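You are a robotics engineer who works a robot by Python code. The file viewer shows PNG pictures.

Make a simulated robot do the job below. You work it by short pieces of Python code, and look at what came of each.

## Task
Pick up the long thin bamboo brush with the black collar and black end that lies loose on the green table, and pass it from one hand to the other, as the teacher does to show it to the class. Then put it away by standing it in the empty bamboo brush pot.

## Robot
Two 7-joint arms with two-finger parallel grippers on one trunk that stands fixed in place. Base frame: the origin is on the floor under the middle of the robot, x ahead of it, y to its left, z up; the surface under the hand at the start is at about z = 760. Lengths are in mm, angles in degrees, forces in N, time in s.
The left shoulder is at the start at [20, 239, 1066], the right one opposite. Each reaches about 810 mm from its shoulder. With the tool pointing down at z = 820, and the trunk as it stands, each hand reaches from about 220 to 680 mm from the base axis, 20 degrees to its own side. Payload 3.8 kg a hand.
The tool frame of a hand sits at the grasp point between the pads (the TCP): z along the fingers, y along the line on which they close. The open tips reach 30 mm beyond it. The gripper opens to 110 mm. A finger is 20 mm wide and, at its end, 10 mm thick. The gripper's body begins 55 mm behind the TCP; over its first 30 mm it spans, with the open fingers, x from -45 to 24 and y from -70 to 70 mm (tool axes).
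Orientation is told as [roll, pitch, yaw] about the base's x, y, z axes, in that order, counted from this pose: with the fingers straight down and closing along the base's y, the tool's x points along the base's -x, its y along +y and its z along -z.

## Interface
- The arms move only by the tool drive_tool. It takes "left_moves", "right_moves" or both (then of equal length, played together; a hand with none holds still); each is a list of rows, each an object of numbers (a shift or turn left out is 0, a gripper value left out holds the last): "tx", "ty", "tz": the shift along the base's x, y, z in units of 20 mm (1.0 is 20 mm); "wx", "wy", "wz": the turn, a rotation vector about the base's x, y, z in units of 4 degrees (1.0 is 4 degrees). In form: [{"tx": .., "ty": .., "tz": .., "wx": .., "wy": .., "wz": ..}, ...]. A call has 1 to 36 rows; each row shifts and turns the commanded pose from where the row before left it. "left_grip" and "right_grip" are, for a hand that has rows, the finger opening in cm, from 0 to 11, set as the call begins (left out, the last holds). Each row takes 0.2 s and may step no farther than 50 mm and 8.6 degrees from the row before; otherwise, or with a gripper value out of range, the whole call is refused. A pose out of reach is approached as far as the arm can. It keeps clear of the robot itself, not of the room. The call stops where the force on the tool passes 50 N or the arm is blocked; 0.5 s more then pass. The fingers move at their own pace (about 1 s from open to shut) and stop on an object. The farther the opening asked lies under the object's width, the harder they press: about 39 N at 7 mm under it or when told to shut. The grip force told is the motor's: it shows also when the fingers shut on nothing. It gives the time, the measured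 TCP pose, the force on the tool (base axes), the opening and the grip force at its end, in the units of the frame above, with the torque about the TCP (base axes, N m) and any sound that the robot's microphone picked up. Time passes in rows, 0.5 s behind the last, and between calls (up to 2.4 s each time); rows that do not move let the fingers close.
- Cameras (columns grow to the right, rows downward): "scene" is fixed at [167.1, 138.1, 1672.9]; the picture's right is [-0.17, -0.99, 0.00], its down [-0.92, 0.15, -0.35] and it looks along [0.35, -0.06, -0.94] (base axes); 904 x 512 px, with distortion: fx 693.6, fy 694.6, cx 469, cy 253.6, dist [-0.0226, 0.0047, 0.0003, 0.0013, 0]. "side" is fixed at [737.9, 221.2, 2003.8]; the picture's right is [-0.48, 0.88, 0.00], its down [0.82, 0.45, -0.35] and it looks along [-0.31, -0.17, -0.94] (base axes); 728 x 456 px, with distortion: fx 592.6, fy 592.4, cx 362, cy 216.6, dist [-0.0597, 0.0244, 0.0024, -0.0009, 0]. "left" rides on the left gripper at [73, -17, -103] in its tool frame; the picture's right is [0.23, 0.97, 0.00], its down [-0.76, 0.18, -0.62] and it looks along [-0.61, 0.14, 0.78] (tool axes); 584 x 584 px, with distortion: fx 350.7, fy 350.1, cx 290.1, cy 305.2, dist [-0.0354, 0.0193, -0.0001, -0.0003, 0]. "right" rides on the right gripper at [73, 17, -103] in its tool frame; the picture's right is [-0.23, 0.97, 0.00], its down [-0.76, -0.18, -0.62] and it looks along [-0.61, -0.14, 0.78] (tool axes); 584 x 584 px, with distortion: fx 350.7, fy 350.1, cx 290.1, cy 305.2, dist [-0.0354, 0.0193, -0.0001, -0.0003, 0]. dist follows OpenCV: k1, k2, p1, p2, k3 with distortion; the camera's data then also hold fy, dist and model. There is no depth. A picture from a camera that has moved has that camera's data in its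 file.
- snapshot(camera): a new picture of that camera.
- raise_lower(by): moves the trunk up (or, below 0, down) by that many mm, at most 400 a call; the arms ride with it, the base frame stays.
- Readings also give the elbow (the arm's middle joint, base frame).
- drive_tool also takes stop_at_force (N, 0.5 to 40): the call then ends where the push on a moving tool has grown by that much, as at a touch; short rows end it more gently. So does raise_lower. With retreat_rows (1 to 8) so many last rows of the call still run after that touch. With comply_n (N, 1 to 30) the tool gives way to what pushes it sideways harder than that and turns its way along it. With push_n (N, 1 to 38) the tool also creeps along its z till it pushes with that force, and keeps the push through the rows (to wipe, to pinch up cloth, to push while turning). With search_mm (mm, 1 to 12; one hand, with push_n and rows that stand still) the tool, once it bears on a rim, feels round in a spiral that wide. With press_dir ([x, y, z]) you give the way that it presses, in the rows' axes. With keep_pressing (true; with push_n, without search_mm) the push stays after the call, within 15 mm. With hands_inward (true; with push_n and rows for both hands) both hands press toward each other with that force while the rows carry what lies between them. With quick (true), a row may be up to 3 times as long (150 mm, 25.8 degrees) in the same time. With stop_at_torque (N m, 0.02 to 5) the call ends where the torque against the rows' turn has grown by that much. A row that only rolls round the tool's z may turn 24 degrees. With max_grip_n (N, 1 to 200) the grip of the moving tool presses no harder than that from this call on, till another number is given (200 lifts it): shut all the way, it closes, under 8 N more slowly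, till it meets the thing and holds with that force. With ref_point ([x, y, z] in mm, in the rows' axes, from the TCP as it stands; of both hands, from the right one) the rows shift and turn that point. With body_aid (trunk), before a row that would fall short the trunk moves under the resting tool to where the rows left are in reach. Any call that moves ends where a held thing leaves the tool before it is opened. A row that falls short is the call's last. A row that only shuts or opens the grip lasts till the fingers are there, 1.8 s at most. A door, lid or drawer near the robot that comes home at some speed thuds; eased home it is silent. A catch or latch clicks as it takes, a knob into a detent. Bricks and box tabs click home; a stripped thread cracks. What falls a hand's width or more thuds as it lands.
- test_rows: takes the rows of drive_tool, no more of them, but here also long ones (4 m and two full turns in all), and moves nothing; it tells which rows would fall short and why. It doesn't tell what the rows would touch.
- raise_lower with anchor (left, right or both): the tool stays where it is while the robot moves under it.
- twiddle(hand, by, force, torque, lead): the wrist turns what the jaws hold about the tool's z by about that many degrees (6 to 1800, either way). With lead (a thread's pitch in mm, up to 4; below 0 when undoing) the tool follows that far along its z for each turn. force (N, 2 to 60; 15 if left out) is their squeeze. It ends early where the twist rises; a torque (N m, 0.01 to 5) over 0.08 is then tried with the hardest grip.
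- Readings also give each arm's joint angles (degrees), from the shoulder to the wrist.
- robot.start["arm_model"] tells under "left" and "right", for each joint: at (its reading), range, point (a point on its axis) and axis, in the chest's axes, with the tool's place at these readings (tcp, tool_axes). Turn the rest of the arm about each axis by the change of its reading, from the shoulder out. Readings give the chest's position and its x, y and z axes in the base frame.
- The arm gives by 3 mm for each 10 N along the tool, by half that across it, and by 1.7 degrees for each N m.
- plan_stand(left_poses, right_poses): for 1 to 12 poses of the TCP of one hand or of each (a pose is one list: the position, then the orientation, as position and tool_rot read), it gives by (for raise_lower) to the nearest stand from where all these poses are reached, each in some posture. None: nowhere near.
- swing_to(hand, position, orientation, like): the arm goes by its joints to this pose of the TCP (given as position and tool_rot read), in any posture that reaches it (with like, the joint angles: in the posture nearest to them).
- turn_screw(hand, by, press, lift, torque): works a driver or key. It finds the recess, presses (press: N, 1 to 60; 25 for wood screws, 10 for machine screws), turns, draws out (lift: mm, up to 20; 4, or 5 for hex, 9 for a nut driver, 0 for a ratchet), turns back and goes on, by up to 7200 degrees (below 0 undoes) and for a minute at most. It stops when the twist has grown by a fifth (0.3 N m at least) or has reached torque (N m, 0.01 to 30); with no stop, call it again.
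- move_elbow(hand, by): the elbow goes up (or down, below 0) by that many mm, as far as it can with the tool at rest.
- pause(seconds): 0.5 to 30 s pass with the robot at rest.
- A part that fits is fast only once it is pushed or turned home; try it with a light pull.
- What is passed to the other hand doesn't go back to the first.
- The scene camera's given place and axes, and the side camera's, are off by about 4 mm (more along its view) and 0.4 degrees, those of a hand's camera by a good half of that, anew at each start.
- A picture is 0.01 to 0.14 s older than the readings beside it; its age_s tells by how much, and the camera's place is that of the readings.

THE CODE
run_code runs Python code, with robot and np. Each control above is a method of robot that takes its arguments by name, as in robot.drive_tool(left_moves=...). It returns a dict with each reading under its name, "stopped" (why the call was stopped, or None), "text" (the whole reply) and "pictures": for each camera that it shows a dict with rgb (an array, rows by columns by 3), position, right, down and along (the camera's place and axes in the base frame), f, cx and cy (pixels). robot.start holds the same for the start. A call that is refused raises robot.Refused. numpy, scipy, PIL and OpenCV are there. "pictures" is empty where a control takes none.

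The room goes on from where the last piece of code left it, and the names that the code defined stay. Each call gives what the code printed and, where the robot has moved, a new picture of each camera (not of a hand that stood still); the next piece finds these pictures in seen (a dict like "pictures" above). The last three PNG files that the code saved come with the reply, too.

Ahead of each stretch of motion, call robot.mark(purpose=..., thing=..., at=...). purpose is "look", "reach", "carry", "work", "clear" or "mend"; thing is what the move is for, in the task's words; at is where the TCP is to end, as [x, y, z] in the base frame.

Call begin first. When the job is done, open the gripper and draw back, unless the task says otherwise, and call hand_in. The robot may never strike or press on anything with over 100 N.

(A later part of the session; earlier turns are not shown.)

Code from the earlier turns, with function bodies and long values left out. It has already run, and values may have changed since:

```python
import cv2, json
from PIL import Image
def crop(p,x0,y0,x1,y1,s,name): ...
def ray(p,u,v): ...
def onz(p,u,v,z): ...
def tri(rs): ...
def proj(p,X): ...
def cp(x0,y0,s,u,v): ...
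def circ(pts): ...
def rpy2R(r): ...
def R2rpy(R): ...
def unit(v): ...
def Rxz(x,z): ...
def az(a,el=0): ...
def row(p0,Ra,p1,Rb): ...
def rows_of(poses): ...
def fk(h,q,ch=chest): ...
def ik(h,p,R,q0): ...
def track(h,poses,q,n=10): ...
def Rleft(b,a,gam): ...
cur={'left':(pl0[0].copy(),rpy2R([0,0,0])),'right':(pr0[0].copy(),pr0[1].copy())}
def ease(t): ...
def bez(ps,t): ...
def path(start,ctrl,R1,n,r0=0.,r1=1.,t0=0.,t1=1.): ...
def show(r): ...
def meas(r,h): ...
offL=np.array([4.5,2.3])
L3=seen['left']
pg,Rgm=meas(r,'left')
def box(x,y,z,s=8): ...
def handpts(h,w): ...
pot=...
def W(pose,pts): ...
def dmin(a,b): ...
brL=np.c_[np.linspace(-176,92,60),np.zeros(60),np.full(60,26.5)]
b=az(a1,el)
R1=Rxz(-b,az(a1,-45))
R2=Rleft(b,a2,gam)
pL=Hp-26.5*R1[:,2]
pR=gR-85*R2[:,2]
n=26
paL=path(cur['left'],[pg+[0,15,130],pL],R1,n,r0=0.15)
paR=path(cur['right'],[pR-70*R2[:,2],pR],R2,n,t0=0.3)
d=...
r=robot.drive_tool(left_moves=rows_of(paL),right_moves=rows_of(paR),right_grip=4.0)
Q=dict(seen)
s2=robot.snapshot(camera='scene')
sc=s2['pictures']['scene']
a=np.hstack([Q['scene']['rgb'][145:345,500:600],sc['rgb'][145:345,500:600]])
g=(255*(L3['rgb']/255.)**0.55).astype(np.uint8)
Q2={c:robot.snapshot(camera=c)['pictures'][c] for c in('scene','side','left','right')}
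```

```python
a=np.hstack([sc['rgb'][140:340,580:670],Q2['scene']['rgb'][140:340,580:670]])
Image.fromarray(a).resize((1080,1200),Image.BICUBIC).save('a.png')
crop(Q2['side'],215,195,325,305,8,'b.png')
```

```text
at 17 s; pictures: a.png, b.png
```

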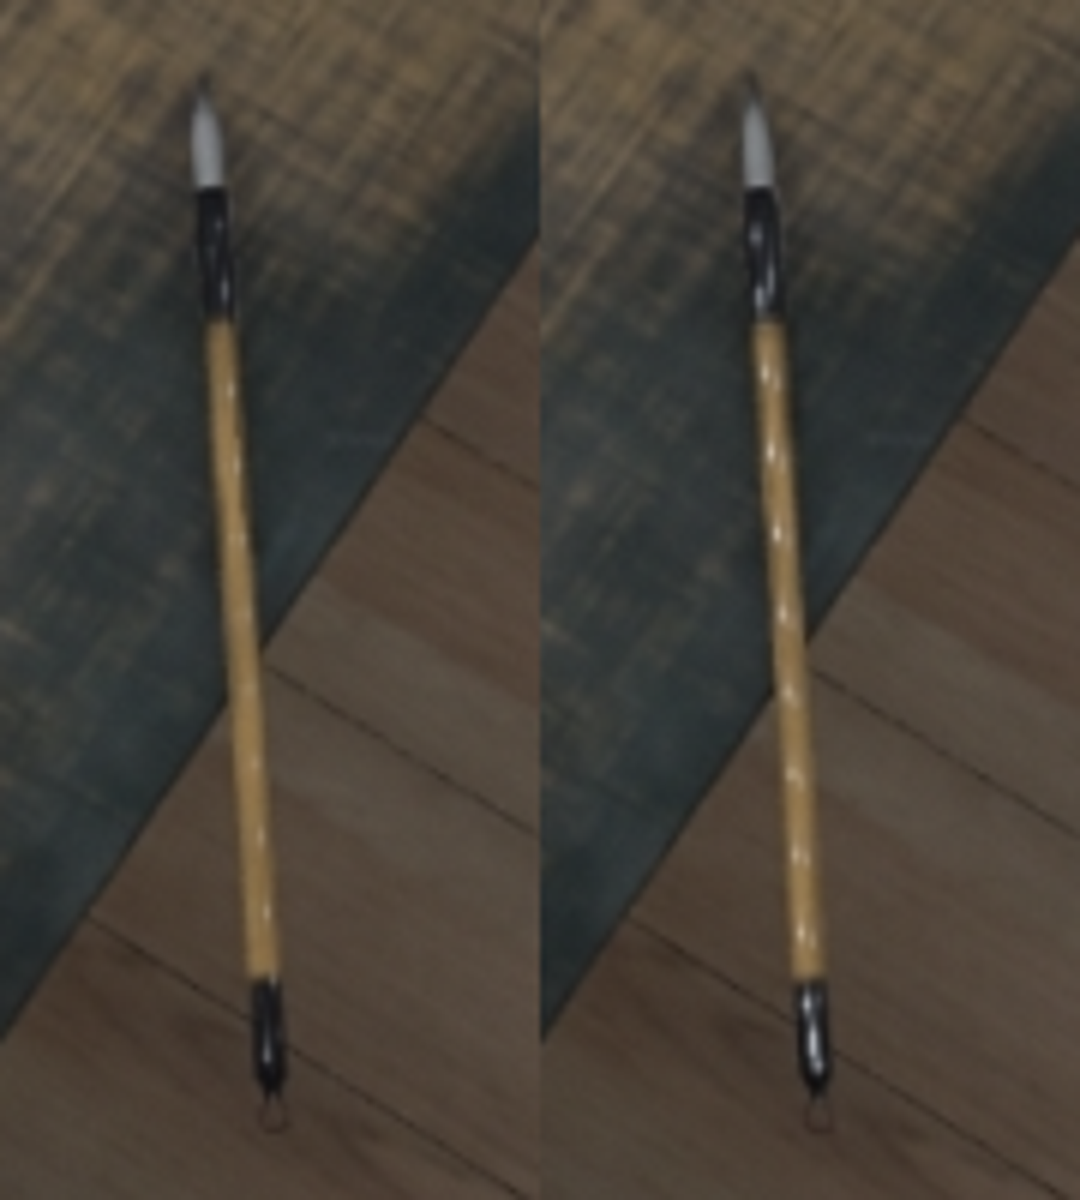

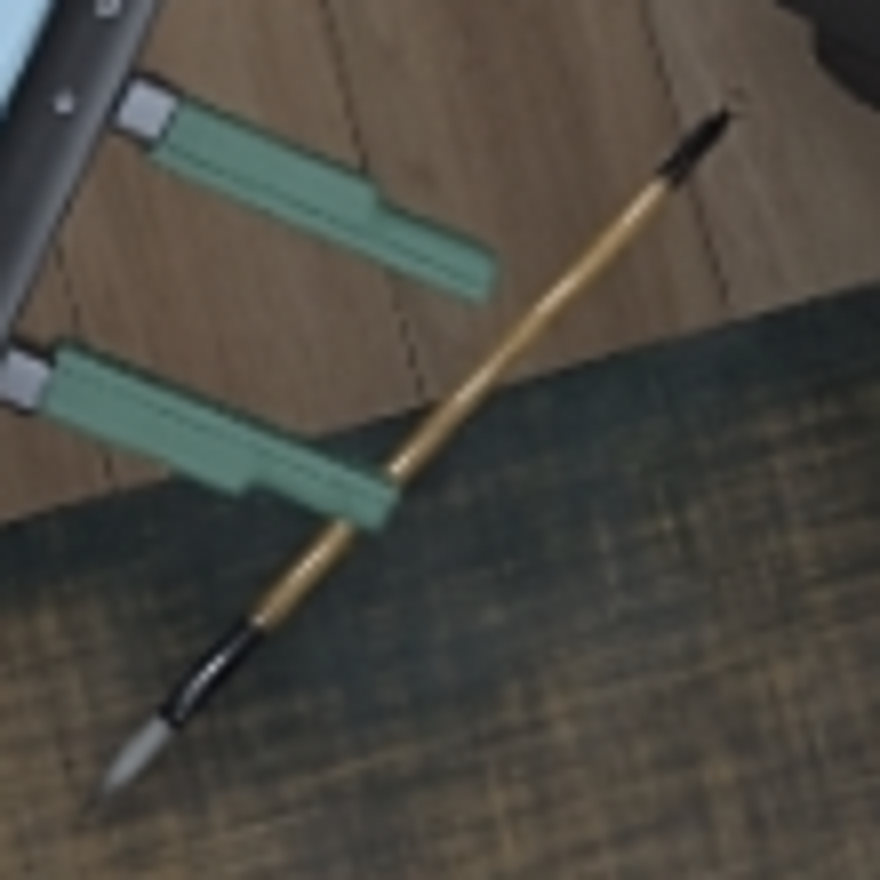

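```python
sc3=robot.snapshot(camera='scene')['pictures']['scene']
def shaft_u(p,v):
    im=p['rgb'].astype(float)[v-3:v+4,608:636]; w=np.clip(im[...,0]-im[...,2]-25,0,None).mean(0); return 608+(w*np.arange(len(w))).sum()/w.sum()
print([round(shaft_u(p,212),2) for p in (sc,Q2['scene'],sc3)])
for n,uv in [('tip',(212,70)),('collar top',(219,187)),('collar bottom',(228,322)),('cross',(251,668)),('end start',(270,981)),('end',(277,1097))]:
    print(n,onz(sc3,*cp(580,140,6,*uv),764))
for uv in [(0,1040),(222,708),(263,648),(538,236)]: print('edge',onz(sc3,*cp(580,140,6,*uv),760))
for n,uv in [('collar top',(168,722)),('collar bottom',(257,621)),('end start',(668,180)),('end',(729,112))]:
    print(n,onz(Q2['side'],*cp(215,195,8,*uv),764))
for uv in [(0,527),(420,406),(878,282)]: print('edge',onz(Q2['side'],*cp(215,195,8,*uv),760))
```

```text
[np.float64(617.28), np.float64(618.69), np.float64(618.71)]
tip [ 629.9 -159.1  764. ]
collar top [ 598.1 -153.   764. ]
collar bottom [ 562.2 -146.4  764. ]
cross [ 474.3 -130.2  764. ]
end start [ 399.5 -116.1  764. ]
end [ 372.8 -111.1  764. ]
edge [397.2 -53.3 760. ]
edge [ 467.1 -122.3  760. ]
edge [ 480.1 -135.4  760. ]
edge [ 574.1 -228.2  760. ]
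collar top [ 600.3 -162.5  764. ]
collar bottom [ 565.2 -156.4  764. ]
end start [ 402.8 -123.7  764. ]
end [ 377.1 -119.   764. ]
edge [ 576.  -233.8  760. ]
edge [ 491.4 -150.9  760. ]
edge [399.8 -58.1 760. ]
at 17 s; pictures: none, as the robot has not moved
```

```python
cur['left']=meas(r,'left'); cur['right']=meas(r,'right')
E2=np.array([380.5,-112.5,764]); bd2=az(-10.5); G2=E2+46*bd2; Rg2=rpy2R([0,0,-10.5])
pre=np.array([G2[0],G2[1],820.])
pa=path(cur['left'],[pre+[15,15,70],pre],Rg2,15)
BR=W(cur['right'],handpts('right',40))
print(np.array([(dmin(W(q,handpts('left',22)),BR),dmin(W(q,handpts('left',22)),pot)) for q in pa]).T)
q=np.array(r['left_joint angles'])
for ps in pa[::3]+[(pre-[0,0,45],Rg2)]:
    q,e=ik('left',*ps,q); pts=fk('left',q)[2]; seg=np.linspace(pts[3],pts[5],20)
    print(ps[0],q,round(e,1),pts[3],'forearm axis-pot %.0f'%dmin(seg,pot))
print(robot.test_rows(left_moves=rows_of(pa+[(pre-[0,0,45],Rg2)]))['text'])
```

```text
[[65.4 64.  61.7 63.3 52.  47.2 50.9 52.6 56.6 53.6 44.9 35.4 25.6 25.8
  29.1 30.7]
 [65.8 65.6 64.8 61.9 57.9 55.5 59.8 68.8 67.9 70.3 74.6 79.4 83.7 86.6
  88.5 89.1]]
[505.5  54.  965.8] [ 94.5  31.8 -90.2 115.8  48.7 -74.9  80.4] 0.0 [ 309.2  383.2 1089.6] forearm axis-pot 208
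[492.6  22.3 950.1] [ 94.1  25.7 -90.3 112.7  52.5 -77.8  81.8] 0.0 [ 323.2  351.4 1088.1] forearm axis-pot 204
[466.1 -40.6 913.2] [ 91.7  13.  -90.2 102.8  61.6 -82.   81.9] 0.0 [ 341.1  282.3 1076.3] forearm axis-pot 191
[442.5 -92.4 870. ] [ 87.3   1.5 -89.6  88.3  71.3 -85.   77.2] 0.0 [ 343.2  217.5 1052. ] forearm axis-pot 167
[ 429.4 -116.2  834.6] [ 83.1  -5.7 -89.1  75.   78.4 -87.7  70.3] 0.0 [ 336.1  176.9 1029. ] forearm axis-pot 142
[ 425.7 -120.9  820. ] [ 81.3  -8.3 -89.   69.   81.2 -89.   66.8] 0.0 [ 331.7  162.8 1019.7] forearm axis-pot 130
[ 425.7 -120.9  775. ] [ 77.3  -8.9 -92.   66.5  78.4 -85.   65.6] 0.0 [326.5 159.4 996.6] forearm axis-pot 97
every row is in reach
at 17 s; pictures: scene, side
```

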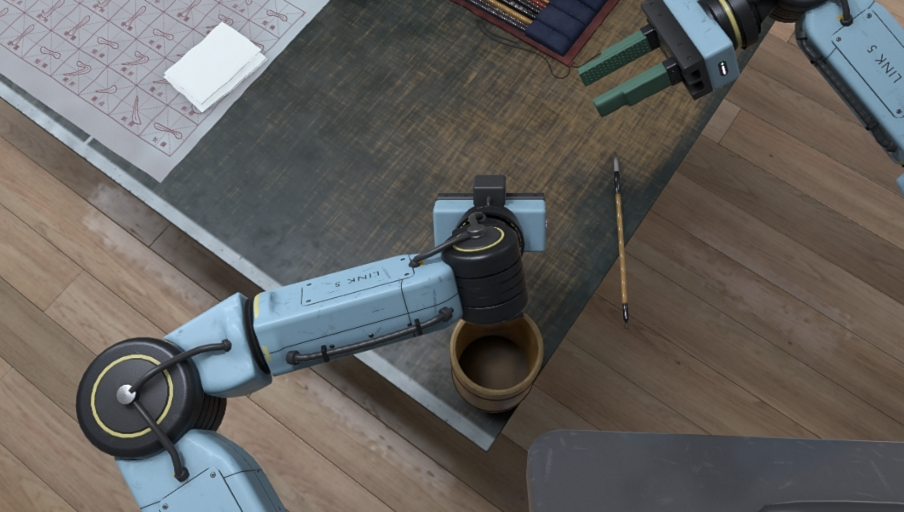

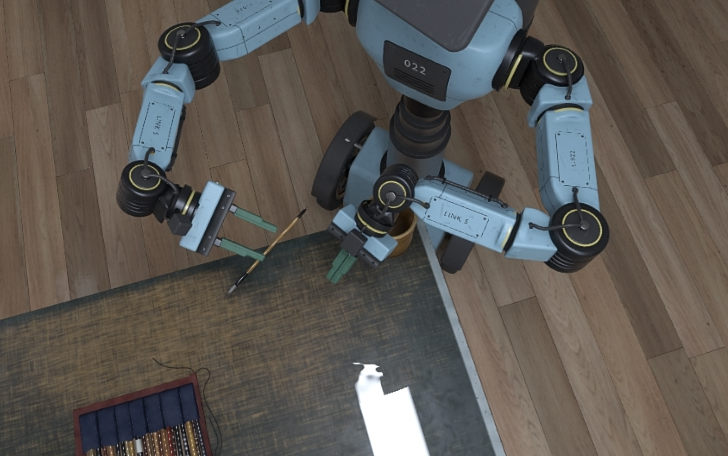

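```python
robot.mark(purpose='mend',thing='bamboo brush (slipped, pick it up again)',at=[float(G2[0]),float(G2[1]),774.])
r=robot.drive_tool(left_moves=rows_of(pa),left_grip=2.2); show(r); cur['left']=pa[-1]
```

```text
stopped None
time_s 20.6
left_position [425.5, -119.4, 820.1]
left_tool_rot [-0.2, 0.0, -10.6]
left_ft_force [-0.5, 0.4, 0.5]
left_grip_width 21.6
left_finger_force 0.0
left_joint angles [81.9, -7.9, -89.0, 69.5, 81.8, -89.0, 66.8]
right_position [555.9, -75.4, 1082.6]
right_tool_rot [-37.7, 60.9, -121.1]
right_ft_force [-0.4, -1.4, 0.1]
right_grip_width 39.7
right_finger_force 0.1
right_joint angles [94.7, 27.6, -79.7, 56.3, -30.0, 78.6, -52.2]
left joints allow a turn about the tool's z of [230.0, -120.0]
chest position [-1.4, -0.0, 1063.9]
at 21 s; pictures: scene, left, side
```

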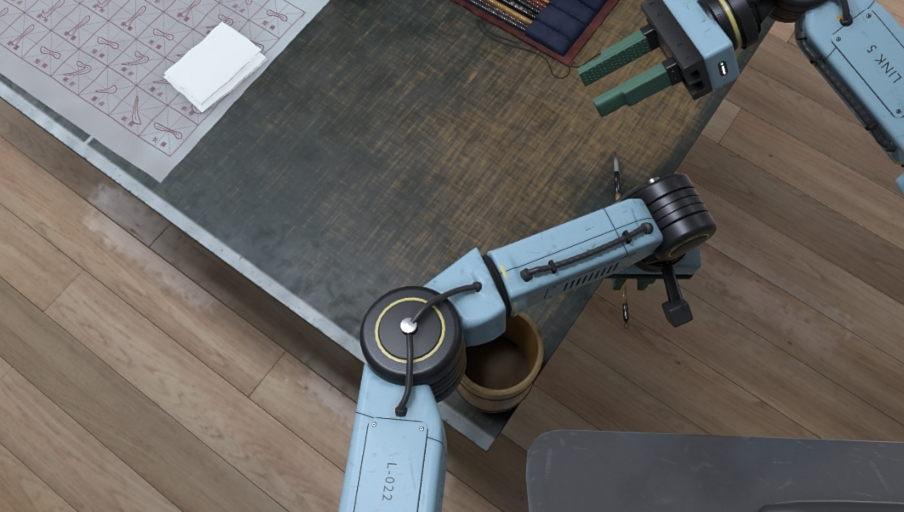

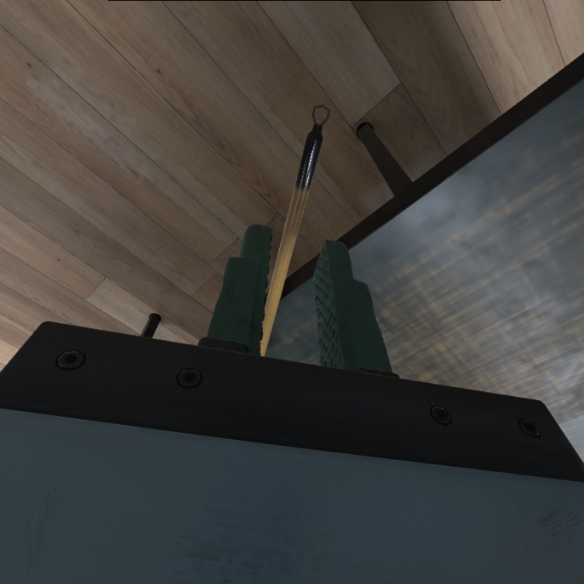

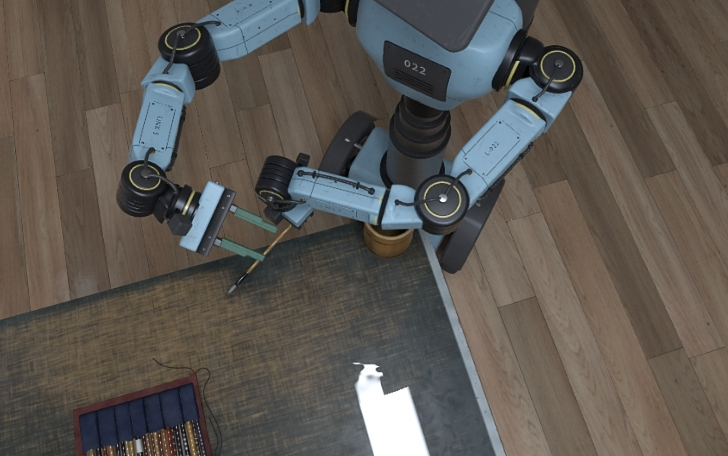

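```python
L4=seen['left']; p,R=meas(r,'left')
def gcrop(pc,x0,y0,x1,y1,s,name,gm=0.6,marks=()):
    g=(255*(pc['rgb']/255.)**gm).astype(np.uint8)
    im=np.array(Image.fromarray(g).crop((x0,y0,x1,y1)).resize(((x1-x0)*s,(y1-y0)*s),Image.BICUBIC))
    for u,v in marks: cv2.circle(im,(int((u-x0+.5)*s),int((v-y0+.5)*s)),3,(255,0,0),-1)
    Image.fromarray(im).save(name)
gcrop(L4,230,90,450,370,4,'a.png',marks=proj(L4,W((p,R),np.c_[np.linspace(-100,50,16),np.zeros(16),np.full(16,56.)]))+offL)
for n,uv,z in [('end',(318,124),764),('end start',(302.5,188),764),('shaft',(276.5,285),764),('edge',(583,77),760),('edge',(348,250),760),('edge',(283,298),760)]:
    print(n,R.T@(onz(L4,*(np.array(uv)-offL),z)-p))
```

```text
end [47.1 -2.  56.1]
end start [19.5 -1.8 56.1]
shaft [-36.8  -2.8  56.1]
edge [87.1 96.4 59.8]
edge [-8.7 30.1 60. ]
edge [-47.8   3.1  60.1]
at 21 s; pictures: a.png
```

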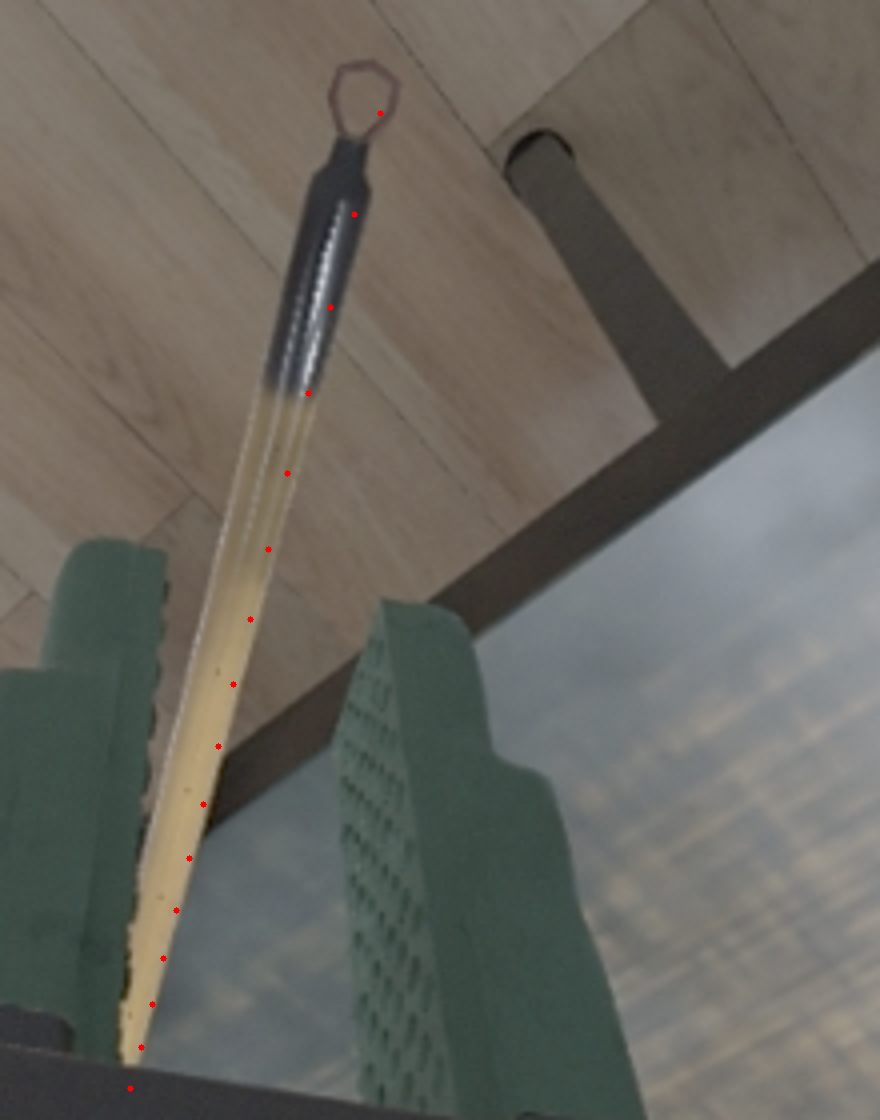

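```python
tgt=cur['left'][0]-1.6*R[:,1]+[0,0,-45]
pa=path(cur['left'],[tgt+[0,0,25],tgt],cur['left'][1],9)
r=robot.drive_tool(left_moves=rows_of(pa),stop_at_force=4); show(r); cur['left']=pa[-1]
L5=r['pictures'].get('left')
if r['stopped'] is None:
    r=robot.drive_tool(left_moves=[dict()],left_grip=0,max_grip_n=200); show(r)
```

```text
stopped None
time_s 23.2
left_position [426.0, -121.2, 773.9]
left_tool_rot [-0.2, -0.1, -10.6]
left_ft_force [0.3, 0.7, -0.8]
left_grip_width 21.6
left_finger_force 0.1
left_joint angles [78.1, -8.8, -92.7, 66.8, 79.4, -84.4, 65.8]
right_position [555.9, -75.6, 1082.6]
right_tool_rot [-37.7, 60.9, -121.1]
right_ft_force [-0.2, -0.5, 0.4]
right_grip_width 39.7
right_finger_force 0.1
right_joint angles [94.6, 27.6, -79.7, 56.3, -30.1, 78.6, -52.3]
left joints allow a turn about the tool's z of [230.0, -110.0]
chest position [-1.5, -0.1, 1064.6]
stopped None
time_s 23.8
left_position [426.0, -121.2, 773.9]
left_tool_rot [-0.2, -0.1, -10.6]
left_ft_force [0.5, 0.6, 0.7]
left_grip_width 5.5
left_finger_force 39.1
left_joint angles [78.1, -8.8, -92.7, 66.8, 79.4, -84.4, 65.8]
right_position [555.9, -75.6, 1082.6]
right_tool_rot [-37.7, 60.9, -121.1]
right_ft_force [0.6, -0.5, -0.3]
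right_grip_width 39.7
right_finger_force 0.0
right_joint angles [94.6, 27.6, -79.7, 56.3, -30.1, 78.6, -52.3]
left joints allow a turn about the tool's z of [230.0, -110.0]
chest position [-1.5, -0.1, 1064.6]
at 24 s; pictures: scene, left, side
```

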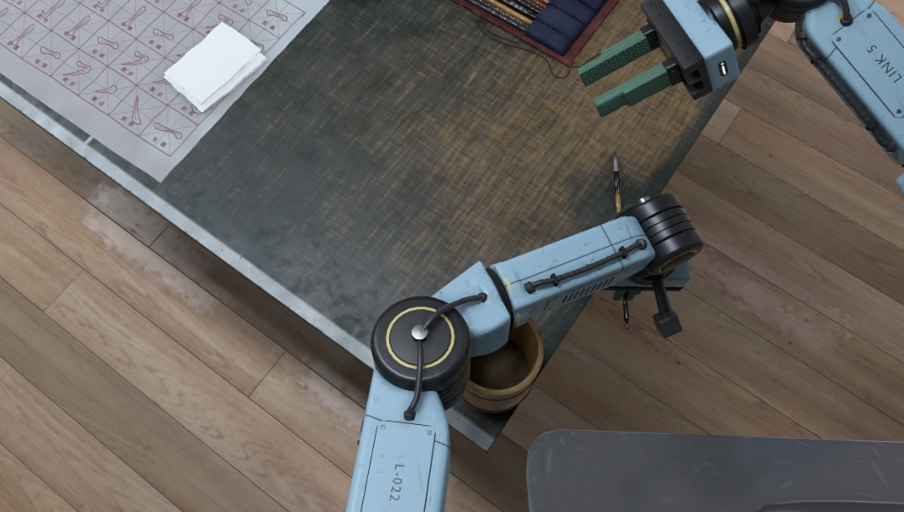

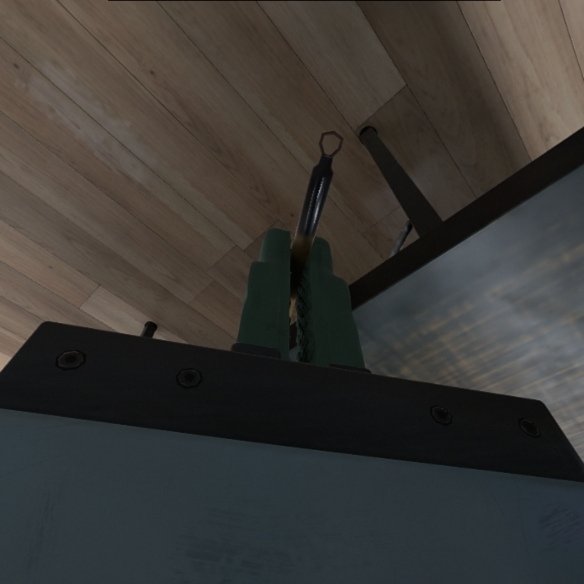

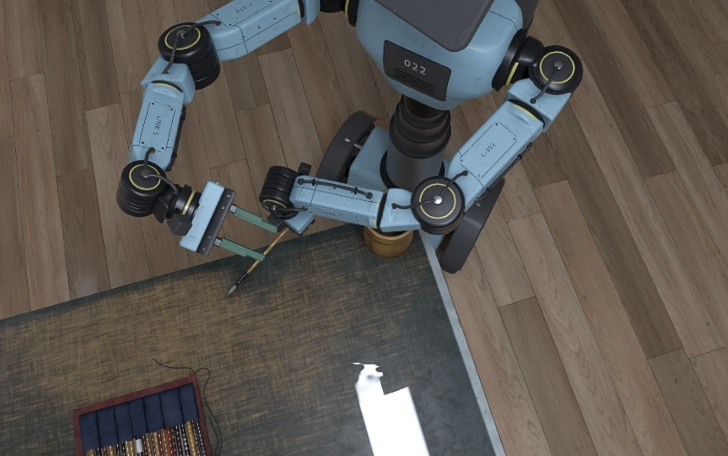

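```python
L6=seen['left']; pose6=meas(r,'left'); SC6=seen['scene']
c0=cur['left'][0]
pa=path(cur['left'],[c0+[0,0,35],c0+[0,5,45],np.array([445,-55,828.])],cur['left'][1],9)
print(np.array([(dmin(W(q,handpts('left',6)),BR),dmin(W(q,handpts('left',6)),pot)) for q in pa]).T)
robot.mark(purpose='carry',thing='bamboo brush, held up to pass to the right hand',at=[490.,50.,965.])
r=robot.drive_tool(left_moves=rows_of(pa)); show(r); cur['left']=pa[-1]
```

```text
[[68.9 65.7 58.  48.4 38.3 28.2 22.4 17.6 15.1 13.6]
 [80.  80.7 82.8 85.5 85.7 79.4 70.7 62.2 56.6 54.7]]
stopped None
time_s 26.1
left_position [445.4, -55.5, 827.5]
left_tool_rot [-0.2, -0.1, -10.6]
left_ft_force [-0.2, -0.9, 0.1]
left_grip_width 5.5
left_finger_force 39.0
left_joint angles [83.2, 2.9, -89.1, 78.2, 83.2, -88.9, 64.7]
right_position [555.9, -75.6, 1082.7]
right_tool_rot [-37.7, 60.9, -121.1]
right_ft_force [-0.7, -0.6, 0.0]
right_grip_width 39.7
right_finger_force 0.0
right_joint angles [94.6, 27.6, -79.7, 56.3, -30.1, 78.6, -52.2]
left joints allow a turn about the tool's z of [230.0, -110.0]
chest position [-1.5, -0.1, 1064.2]
at 26 s; pictures: scene, left, side
```

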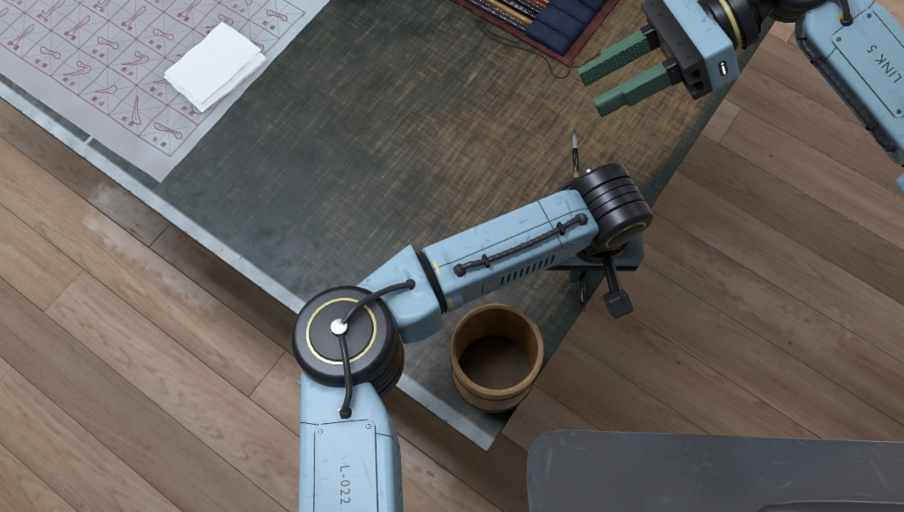

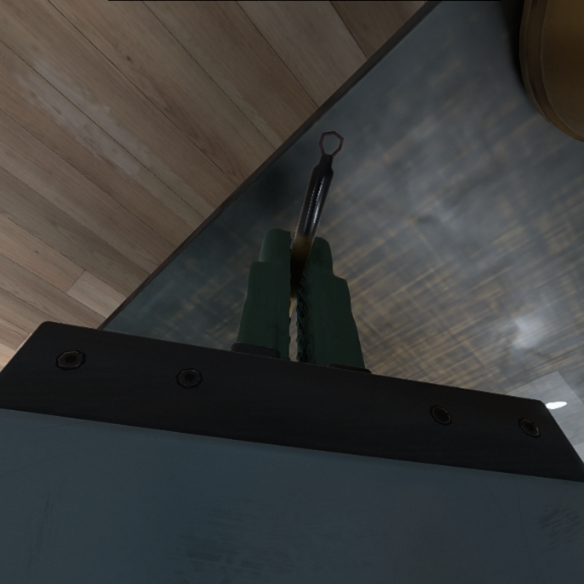

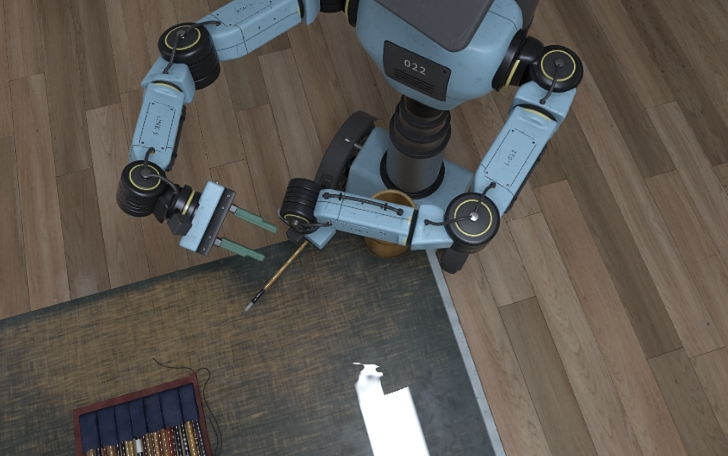

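```python
pose7=meas(r,'left'); SC7=seen['scene']; L7=seen['left']
ct=np.array([598.1,-153,764])+pose7[0]-pose6[0]; tp=np.array([629.9,-159.1,764])+pose7[0]-pose6[0]
print(proj(SC7,[ct,ct-[0,0,10]]))
gcrop(SC7,545,115,605,185,12,'a.png',1,proj(SC7,[ct,tp]))
ct2=np.array([[600.3,-162.5,764],[565.2,-156.4,764]])+pose7[0]-pose6[0]
gcrop(seen['side'],230,270,290,325,12,'b.png',1,proj(seen['side'],ct2))
a=np.hstack([q['rgb'][120:300,270:360] for q in (L6,L7)]); Image.fromarray((255*(a/255.)**.6).astype(np.uint8)).resize((1080,1080),Image.BICUBIC).save('c.png')
```

```text
[[574.7 147.6]
 [573.7 151.2]]
at 26 s; pictures: a.png, b.png, c.png
```

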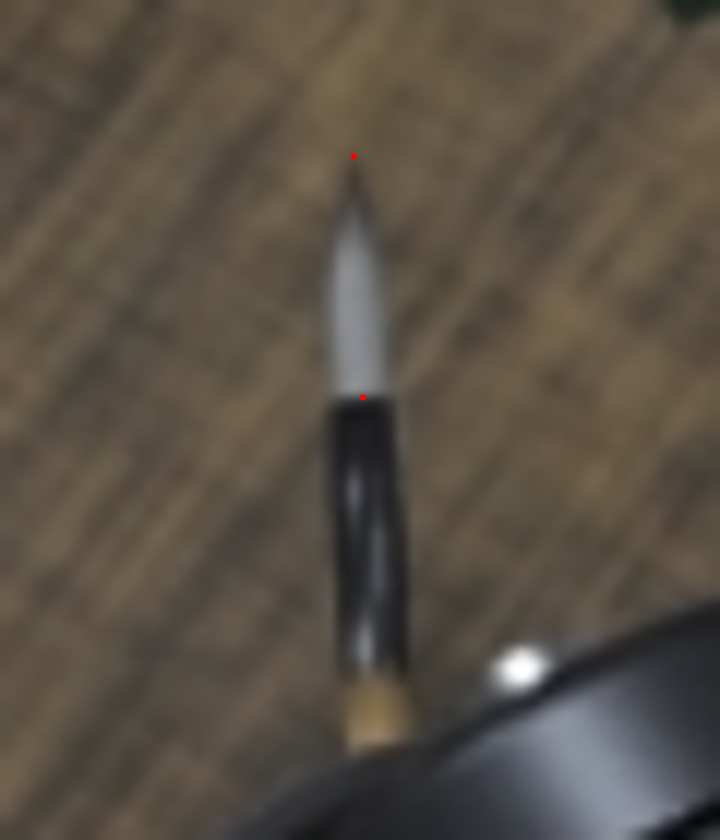

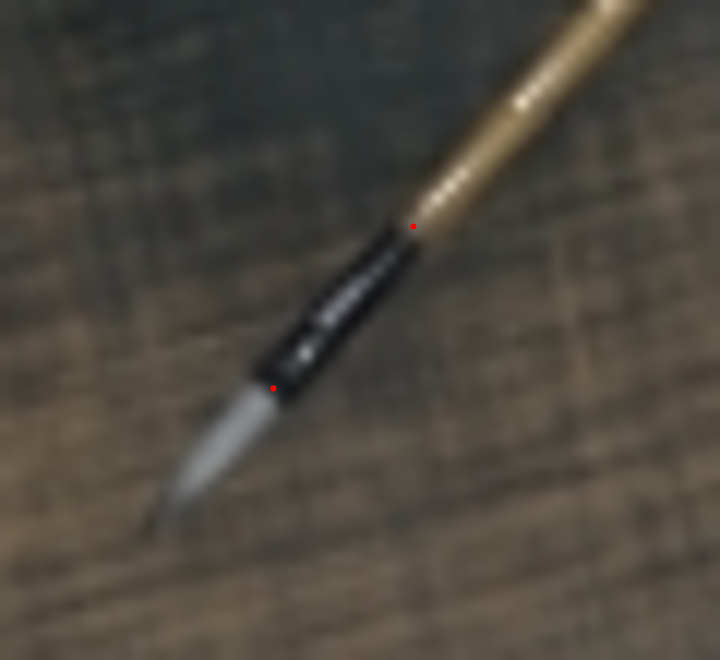

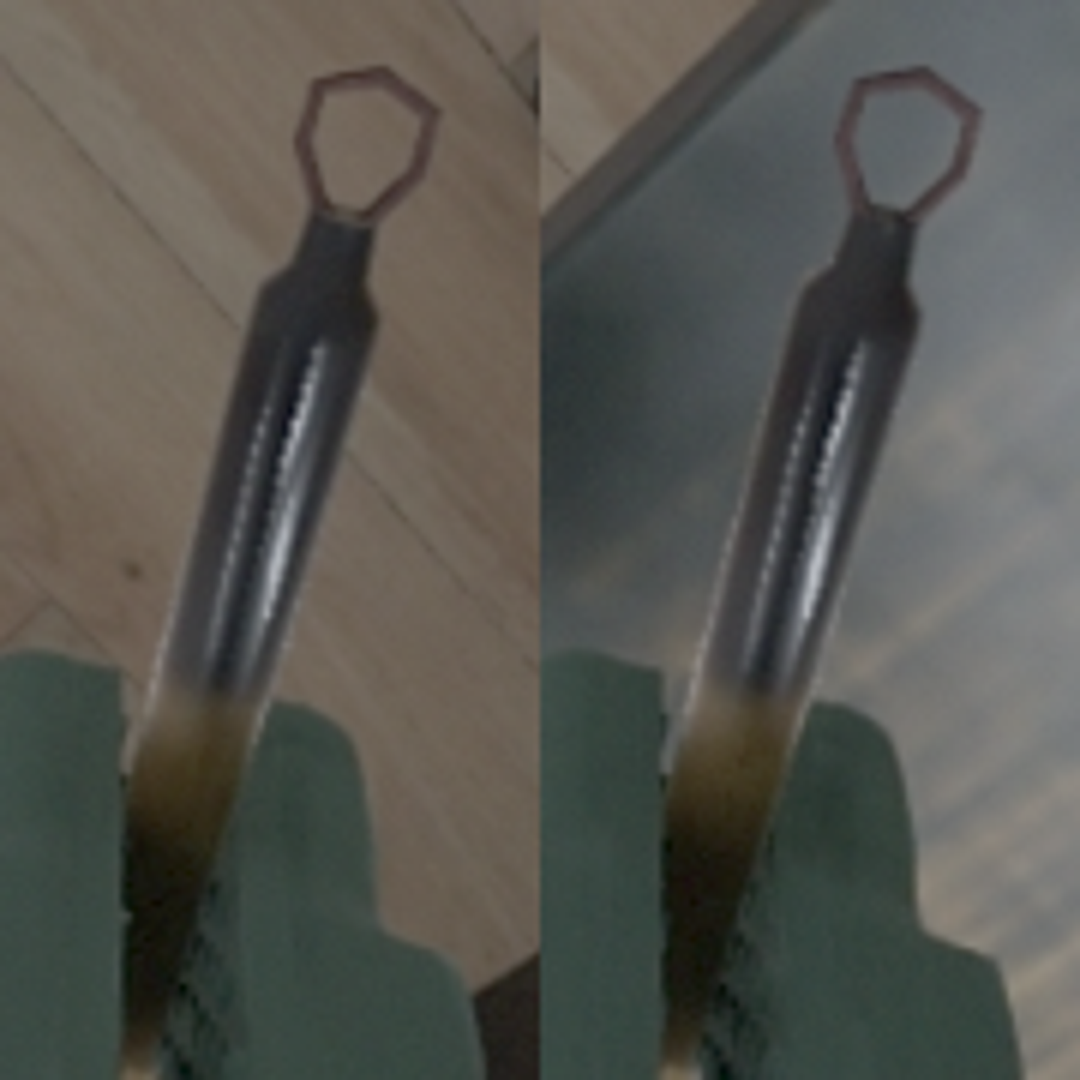

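```python
brL=np.c_[np.linspace(-212,56,60),np.zeros(60),np.full(60,10.)]
Hp=np.array([508,62,968.]); pL=Hp-10*R1[:,2]; gR=Hp+124*b; pR=gR-80*R2[:,2]
n=16
c0=cur['left'][0]
paL=path(cur['left'],[c0+[15,55,45],pL],R1,n)
paR=path(cur['right'],[pR-35*R2[:,2],pR],R2,n)
d=np.array([(dmin(W(paL[i],handpts('left',6)),W(paR[i],handpts('right',40))),dmin(W(paL[i],handpts('left',6)),pot),dmin(W(paR[i],handpts('right',40)),W(paL[i],brL))) for i in range(n+1)])
print(d.T,pL,pR)
t=robot.test_rows(left_moves=rows_of(paL),right_moves=rows_of(paR))['text']; print(t)
assert d[:,0].min()>12 and d[:,1:].min()>25 and 'every row' in t
robot.mark(purpose='carry',thing='bamboo brush, held up to pass to the right hand',at=[float(v) for v in pL])
r=robot.drive_tool(left_moves=rows_of(paL),right_moves=rows_of(paR)); show(r)
cur['left']=paL[-1];cur['right']=paR[-1]
```

```text
[[ 13.6  15.   21.1  33.   47.2  63.1  78.   85.   86.2  90.1  91.1  89.4
   89.5  90.9  92.9  94.5  95.1]
 [ 54.7  53.8  51.4  48.   40.1  32.   26.3  25.7  26.9  28.3  31.   34.6
   39.9  40.2  42.7  44.8  45.7]
 [231.3 228.7 220.9 208.4 191.7 172.  150.9 130.1 101.6  73.8  49.8  33.3
   27.4  33.6  39.7  45.1  47.1]] [499.9  65.  973. ] [ 564.4  -36.5 1095.7]
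every row is in reach
stopped None
time_s 29.7
left_position [498.5, 66.3, 971.1]
left_tool_rot [-0.3, -60.2, -19.9]
left_ft_force [-0.4, 0.4, -0.1]
left_grip_width 5.5
left_finger_force 38.8
left_joint angles [90.2, 38.5, -89.6, 124.0, 32.8, -69.1, 77.0]
right_position [563.8, -35.1, 1096.5]
right_tool_rot [-62.7, 56.0, -158.1]
right_ft_force [0.6, -0.2, 0.6]
right_grip_width 39.7
right_finger_force 0.1
right_joint angles [93.4, 30.3, -80.4, 68.3, -28.1, 56.6, -34.0]
left joints allow a turn about the tool's z of [300.0, -180.0]
right joints allow a turn about the tool's z of [240.0, -150.0]
chest position [-1.4, -0.0, 1063.9]
at 30 s; pictures: scene, right, left, side
```

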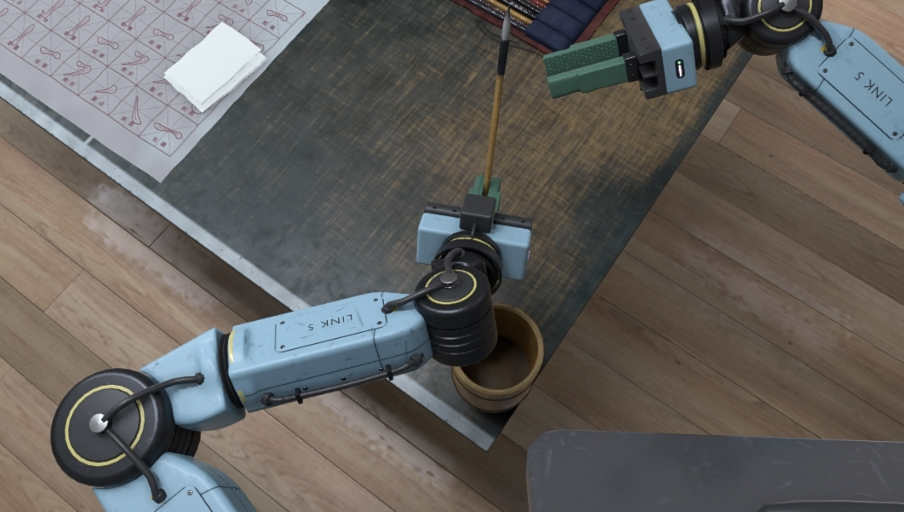

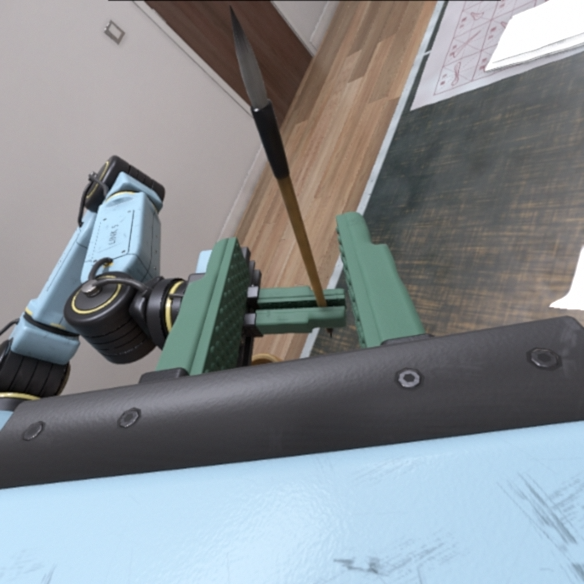

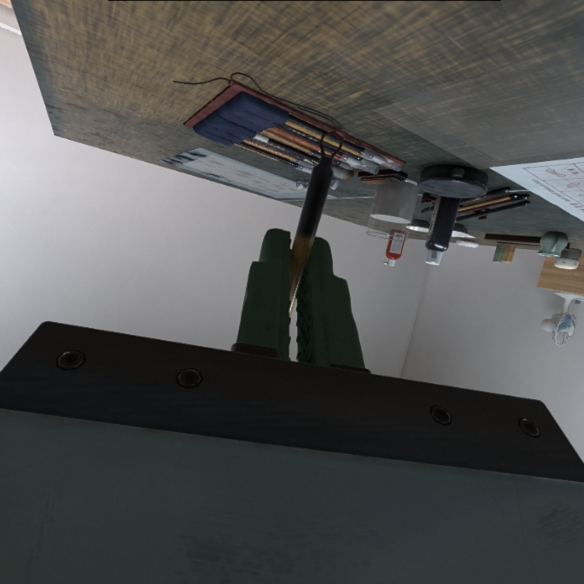

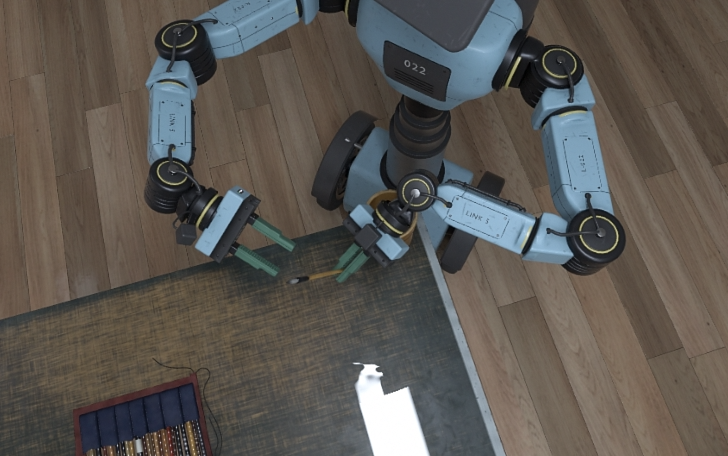

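```python
RA=seen['right']; mL=meas(r,'left'); mR=meas(r,'right')
feat=np.c_[47-np.array([259,227,191,120,60.]),np.zeros(5),np.full(5,10.)]
X=W(mL,feat); print((X-mR[0])@mR[1]); print(proj(RA,X))
tips=W(mR,np.array([[9,-19.85,30],[9,19.85,30],[-9,-19.85,30]])); print(proj(RA,tips))
gcrop(RA,200,0,400,330,4,'a.png',0.8,np.vstack([proj(RA,X),proj(RA,tips)]))
```

```text
[[  79.2   -0.2   47.6]
 [  49.6   -0.    59.6]
 [  16.2    0.2   73.1]
 [ -49.6    0.6   99.8]
 [-105.2    1.   122.4]]
[[235.   19.6]
 [262.  109.5]
 [282.4 177.4]
 [307.2 260.1]
 [319.9 302.8]]
[[238.6 239. ]
 [332.  219.1]
 [251.1 273.9]]
at 30 s; pictures: a.png
```

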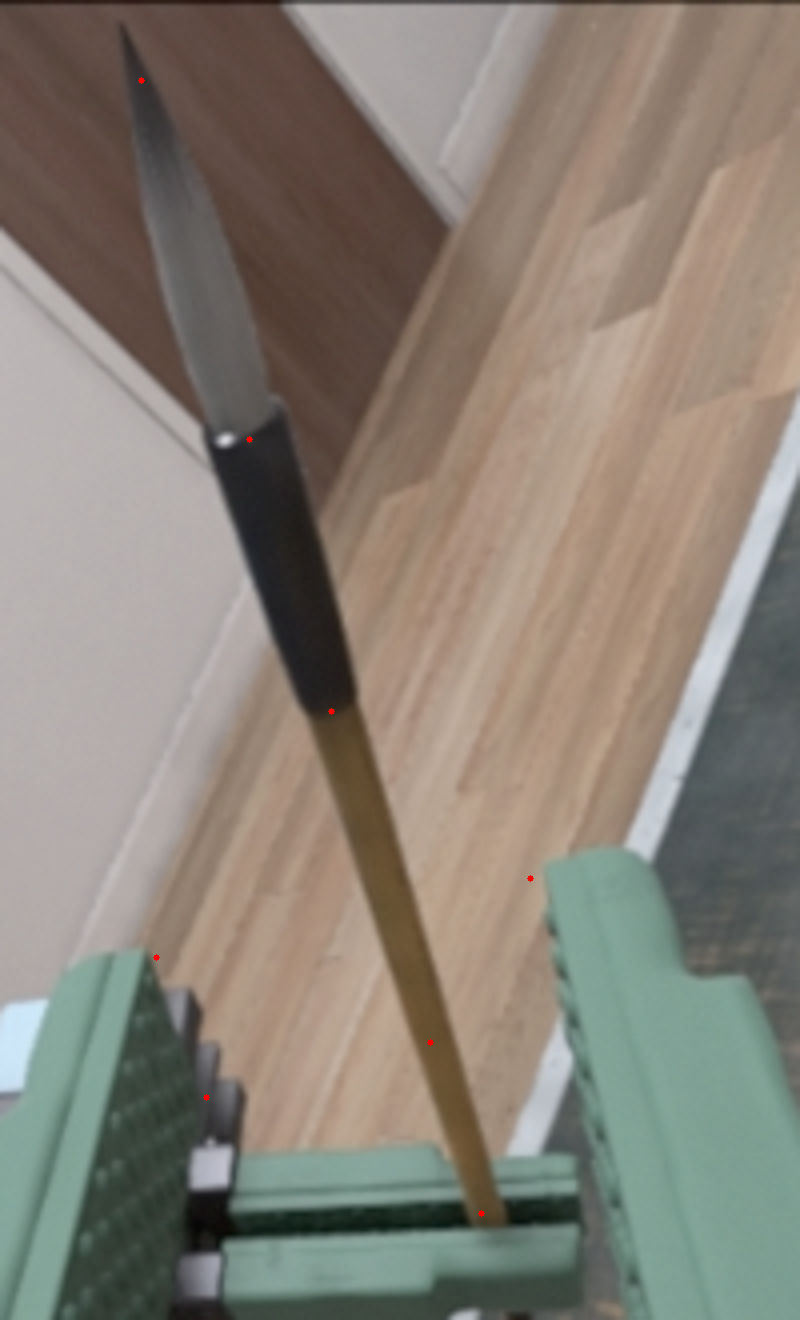

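```python
tgt=cur['right'][0]+73*mR[1][:,2]
pa=path(cur['right'],[tgt],R2,7)
robot.mark(purpose='reach',thing='bamboo brush in the left hand',at=[float(v) for v in tgt])
r=robot.drive_tool(right_moves=rows_of(pa)); show(r); cur['right']=pa[-1]
mL=meas(r,'left'); mR=meas(r,'right'); rel=(W(mL,feat)-mR[0])@mR[1]; print(rel)
if r['stopped'] is None and abs(rel[2,1])<1.5:
    r=robot.drive_tool(right_moves=[dict()],right_grip=0); show(r)
```

```text
stopped None
time_s 31.3
left_position [498.3, 66.1, 971.0]
left_tool_rot [-0.1, -60.1, -19.7]
left_ft_force [-0.8, -0.3, -0.4]
left_grip_width 5.5
left_finger_force 38.7
left_joint angles [90.2, 38.5, -89.6, 124.0, 32.8, -69.1, 77.0]
right_position [564.8, 32.4, 1077.4]
right_tool_rot [-62.6, 56.2, -158.0]
right_ft_force [0.4, 0.1, -0.3]
right_grip_width 39.7
right_finger_force 0.0
right_joint angles [92.0, 22.1, -81.2, 66.1, -30.4, 50.4, -33.2]
right joints allow a turn about the tool's z of [250.0, -150.0]
chest position [-1.5, -0.1, 1063.9]
[[  80.4    0.2  -22.3]
 [  50.7    0.2  -10.4]
 [  17.3    0.3    3.1]
 [ -48.5    0.3   29.7]
 [-104.2    0.4   52.1]]
stopped None
time_s 32.5
left_position [498.2, 66.3, 971.1]
left_tool_rot [-0.2, -60.0, -19.7]
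left_ft_force [1.0, 0.4, -0.2]
left_grip_width 5.5
left_finger_force 38.8
left_joint angles [90.3, 38.5, -89.6, 123.9, 33.2, -69.2, 76.9]
right_position [565.0, 32.4, 1077.2]
right_tool_rot [-62.3, 56.5, -157.9]
right_ft_force [0.9, 0.5, 0.1]
right_grip_width 6.0
right_finger_force 39.6
right_joint angles [92.0, 22.1, -81.3, 66.2, -30.6, 50.2, -33.3]
right joints allow a turn about the tool's z of [250.0, -150.0]
chest position [-1.5, -0.1, 1063.9]
at 33 s; pictures: scene, right, side
```

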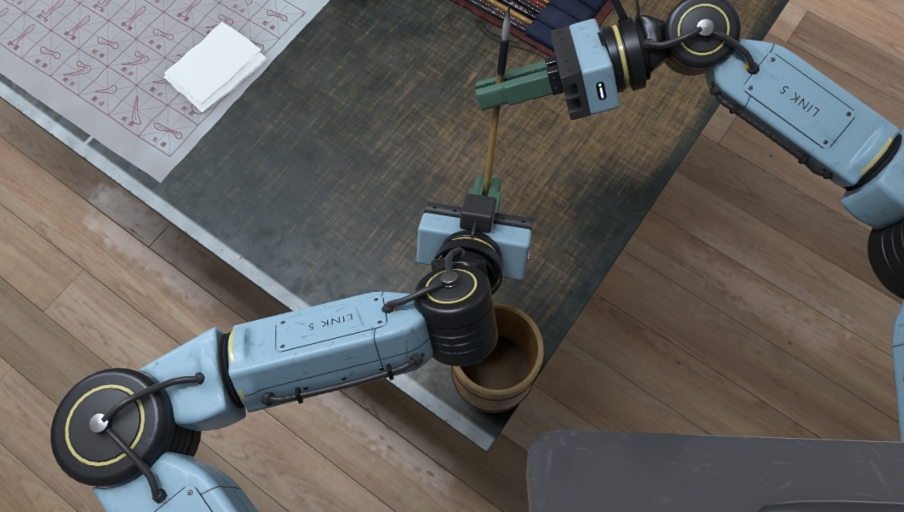

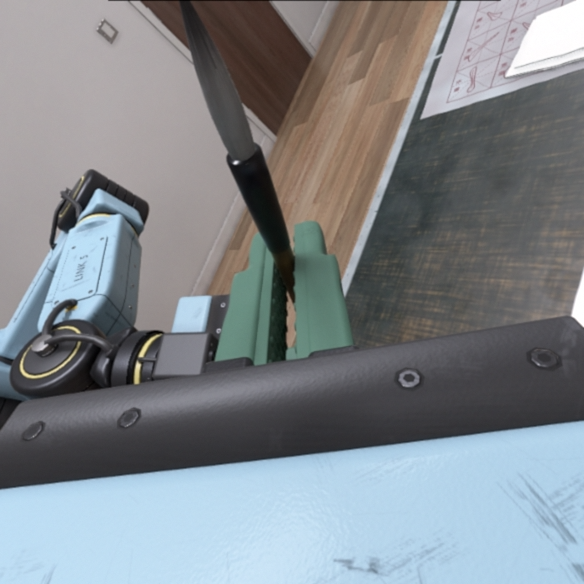

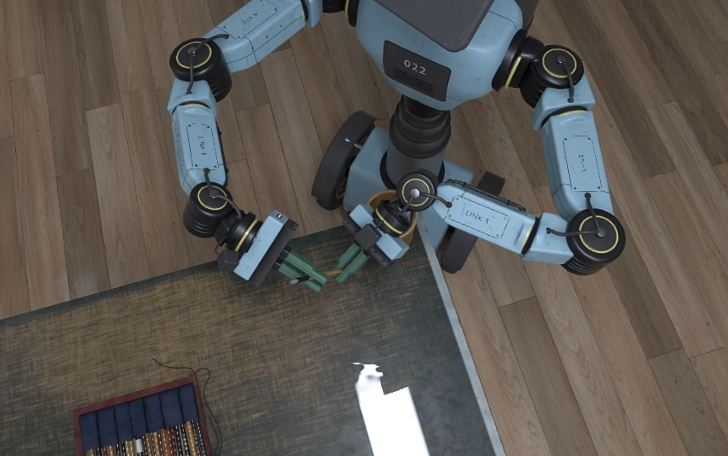

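```python
RB=seen['right']; mL=meas(r,'left'); mR=meas(r,'right')
sv=np.array([0,27,120,191,227,262.])
relR=(W(mL,np.c_[47-sv,np.zeros(6),np.full(6,10.)])-mR[0])@mR[1]; print(relR)
brW=W(mL,brL)
c0=cur['left'][0]; z1=R1[:,2]; endL=np.array([490,300,1020.])
pa=path(cur['left'],[c0-45*z1,c0-75*z1,endL+[-30,-90,0],endL],R1,14,t0=0.1)
d=np.array([(dmin(W(q,handpts('left',60)),brW),dmin(W(q,handpts('left',60)),pot)) for q in pa]); print(d.T)
print(max(np.linalg.norm(a[0]-b_[0]) for a,b_ in zip(pa[:-1],pa[1:])))
t=robot.test_rows(left_moves=rows_of(pa))['text']; print(t)
assert d.min()>18 and 'every row' in t
robot.mark(purpose='clear',thing='bamboo brush, now in the right hand',at=[float(v) for v in endL])
r=robot.drive_tool(left_moves=rows_of(pa),left_grip=6); show(r); cur['left']=pa[-1]
RC=robot.snapshot(camera='right')['pictures']['right']; Image.fromarray(RC['rgb']).save('a.png')
```

```text
[[-159.8   -1.1   74.4]
 [-134.8   -1.    64.3]
 [ -48.5   -0.3   29.7]
 [  17.4    0.2    3.2]
 [  50.8    0.4  -10.2]
 [  83.3    0.7  -23.3]]
[[ 29.3  29.3  29.3  29.4  30.   29.7  32.6  40.6  53.9  76.4 107.5 139.6
  166.6 184.3 190.5]
 [ 45.7  45.7  46.3  49.6  55.1  61.8  69.   75.7  82.6  98.2 123.1 151.3
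  175.9 192.1 196.8]]
38.846666061039016
every row is in reach
stopped None
time_s 36.4
left_position [490.3, 301.9, 1020.2]
left_tool_rot [0.0, -60.3, -19.8]
left_ft_force [-0.5, 0.1, -0.2]
left_grip_width 60.1
left_finger_force 0.1
left_joint angles [96.1, 79.1, -86.8, 124.5, 63.2, -44.3, 38.5]
right_position [564.8, 32.4, 1077.4]
right_tool_rot [-62.7, 56.2, -158.0]
right_ft_force [0.1, 0.0, -0.6]
right_grip_width 6.0
right_finger_force 38.7
right_joint angles [92.0, 22.1, -81.2, 66.2, -30.5, 50.4, -33.3]
left joints allow a turn about the tool's z of [210.0, -130.0]
chest position [-1.6, -0.1, 1064.4]
at 36 s; pictures: scene, left, side, a.png
```

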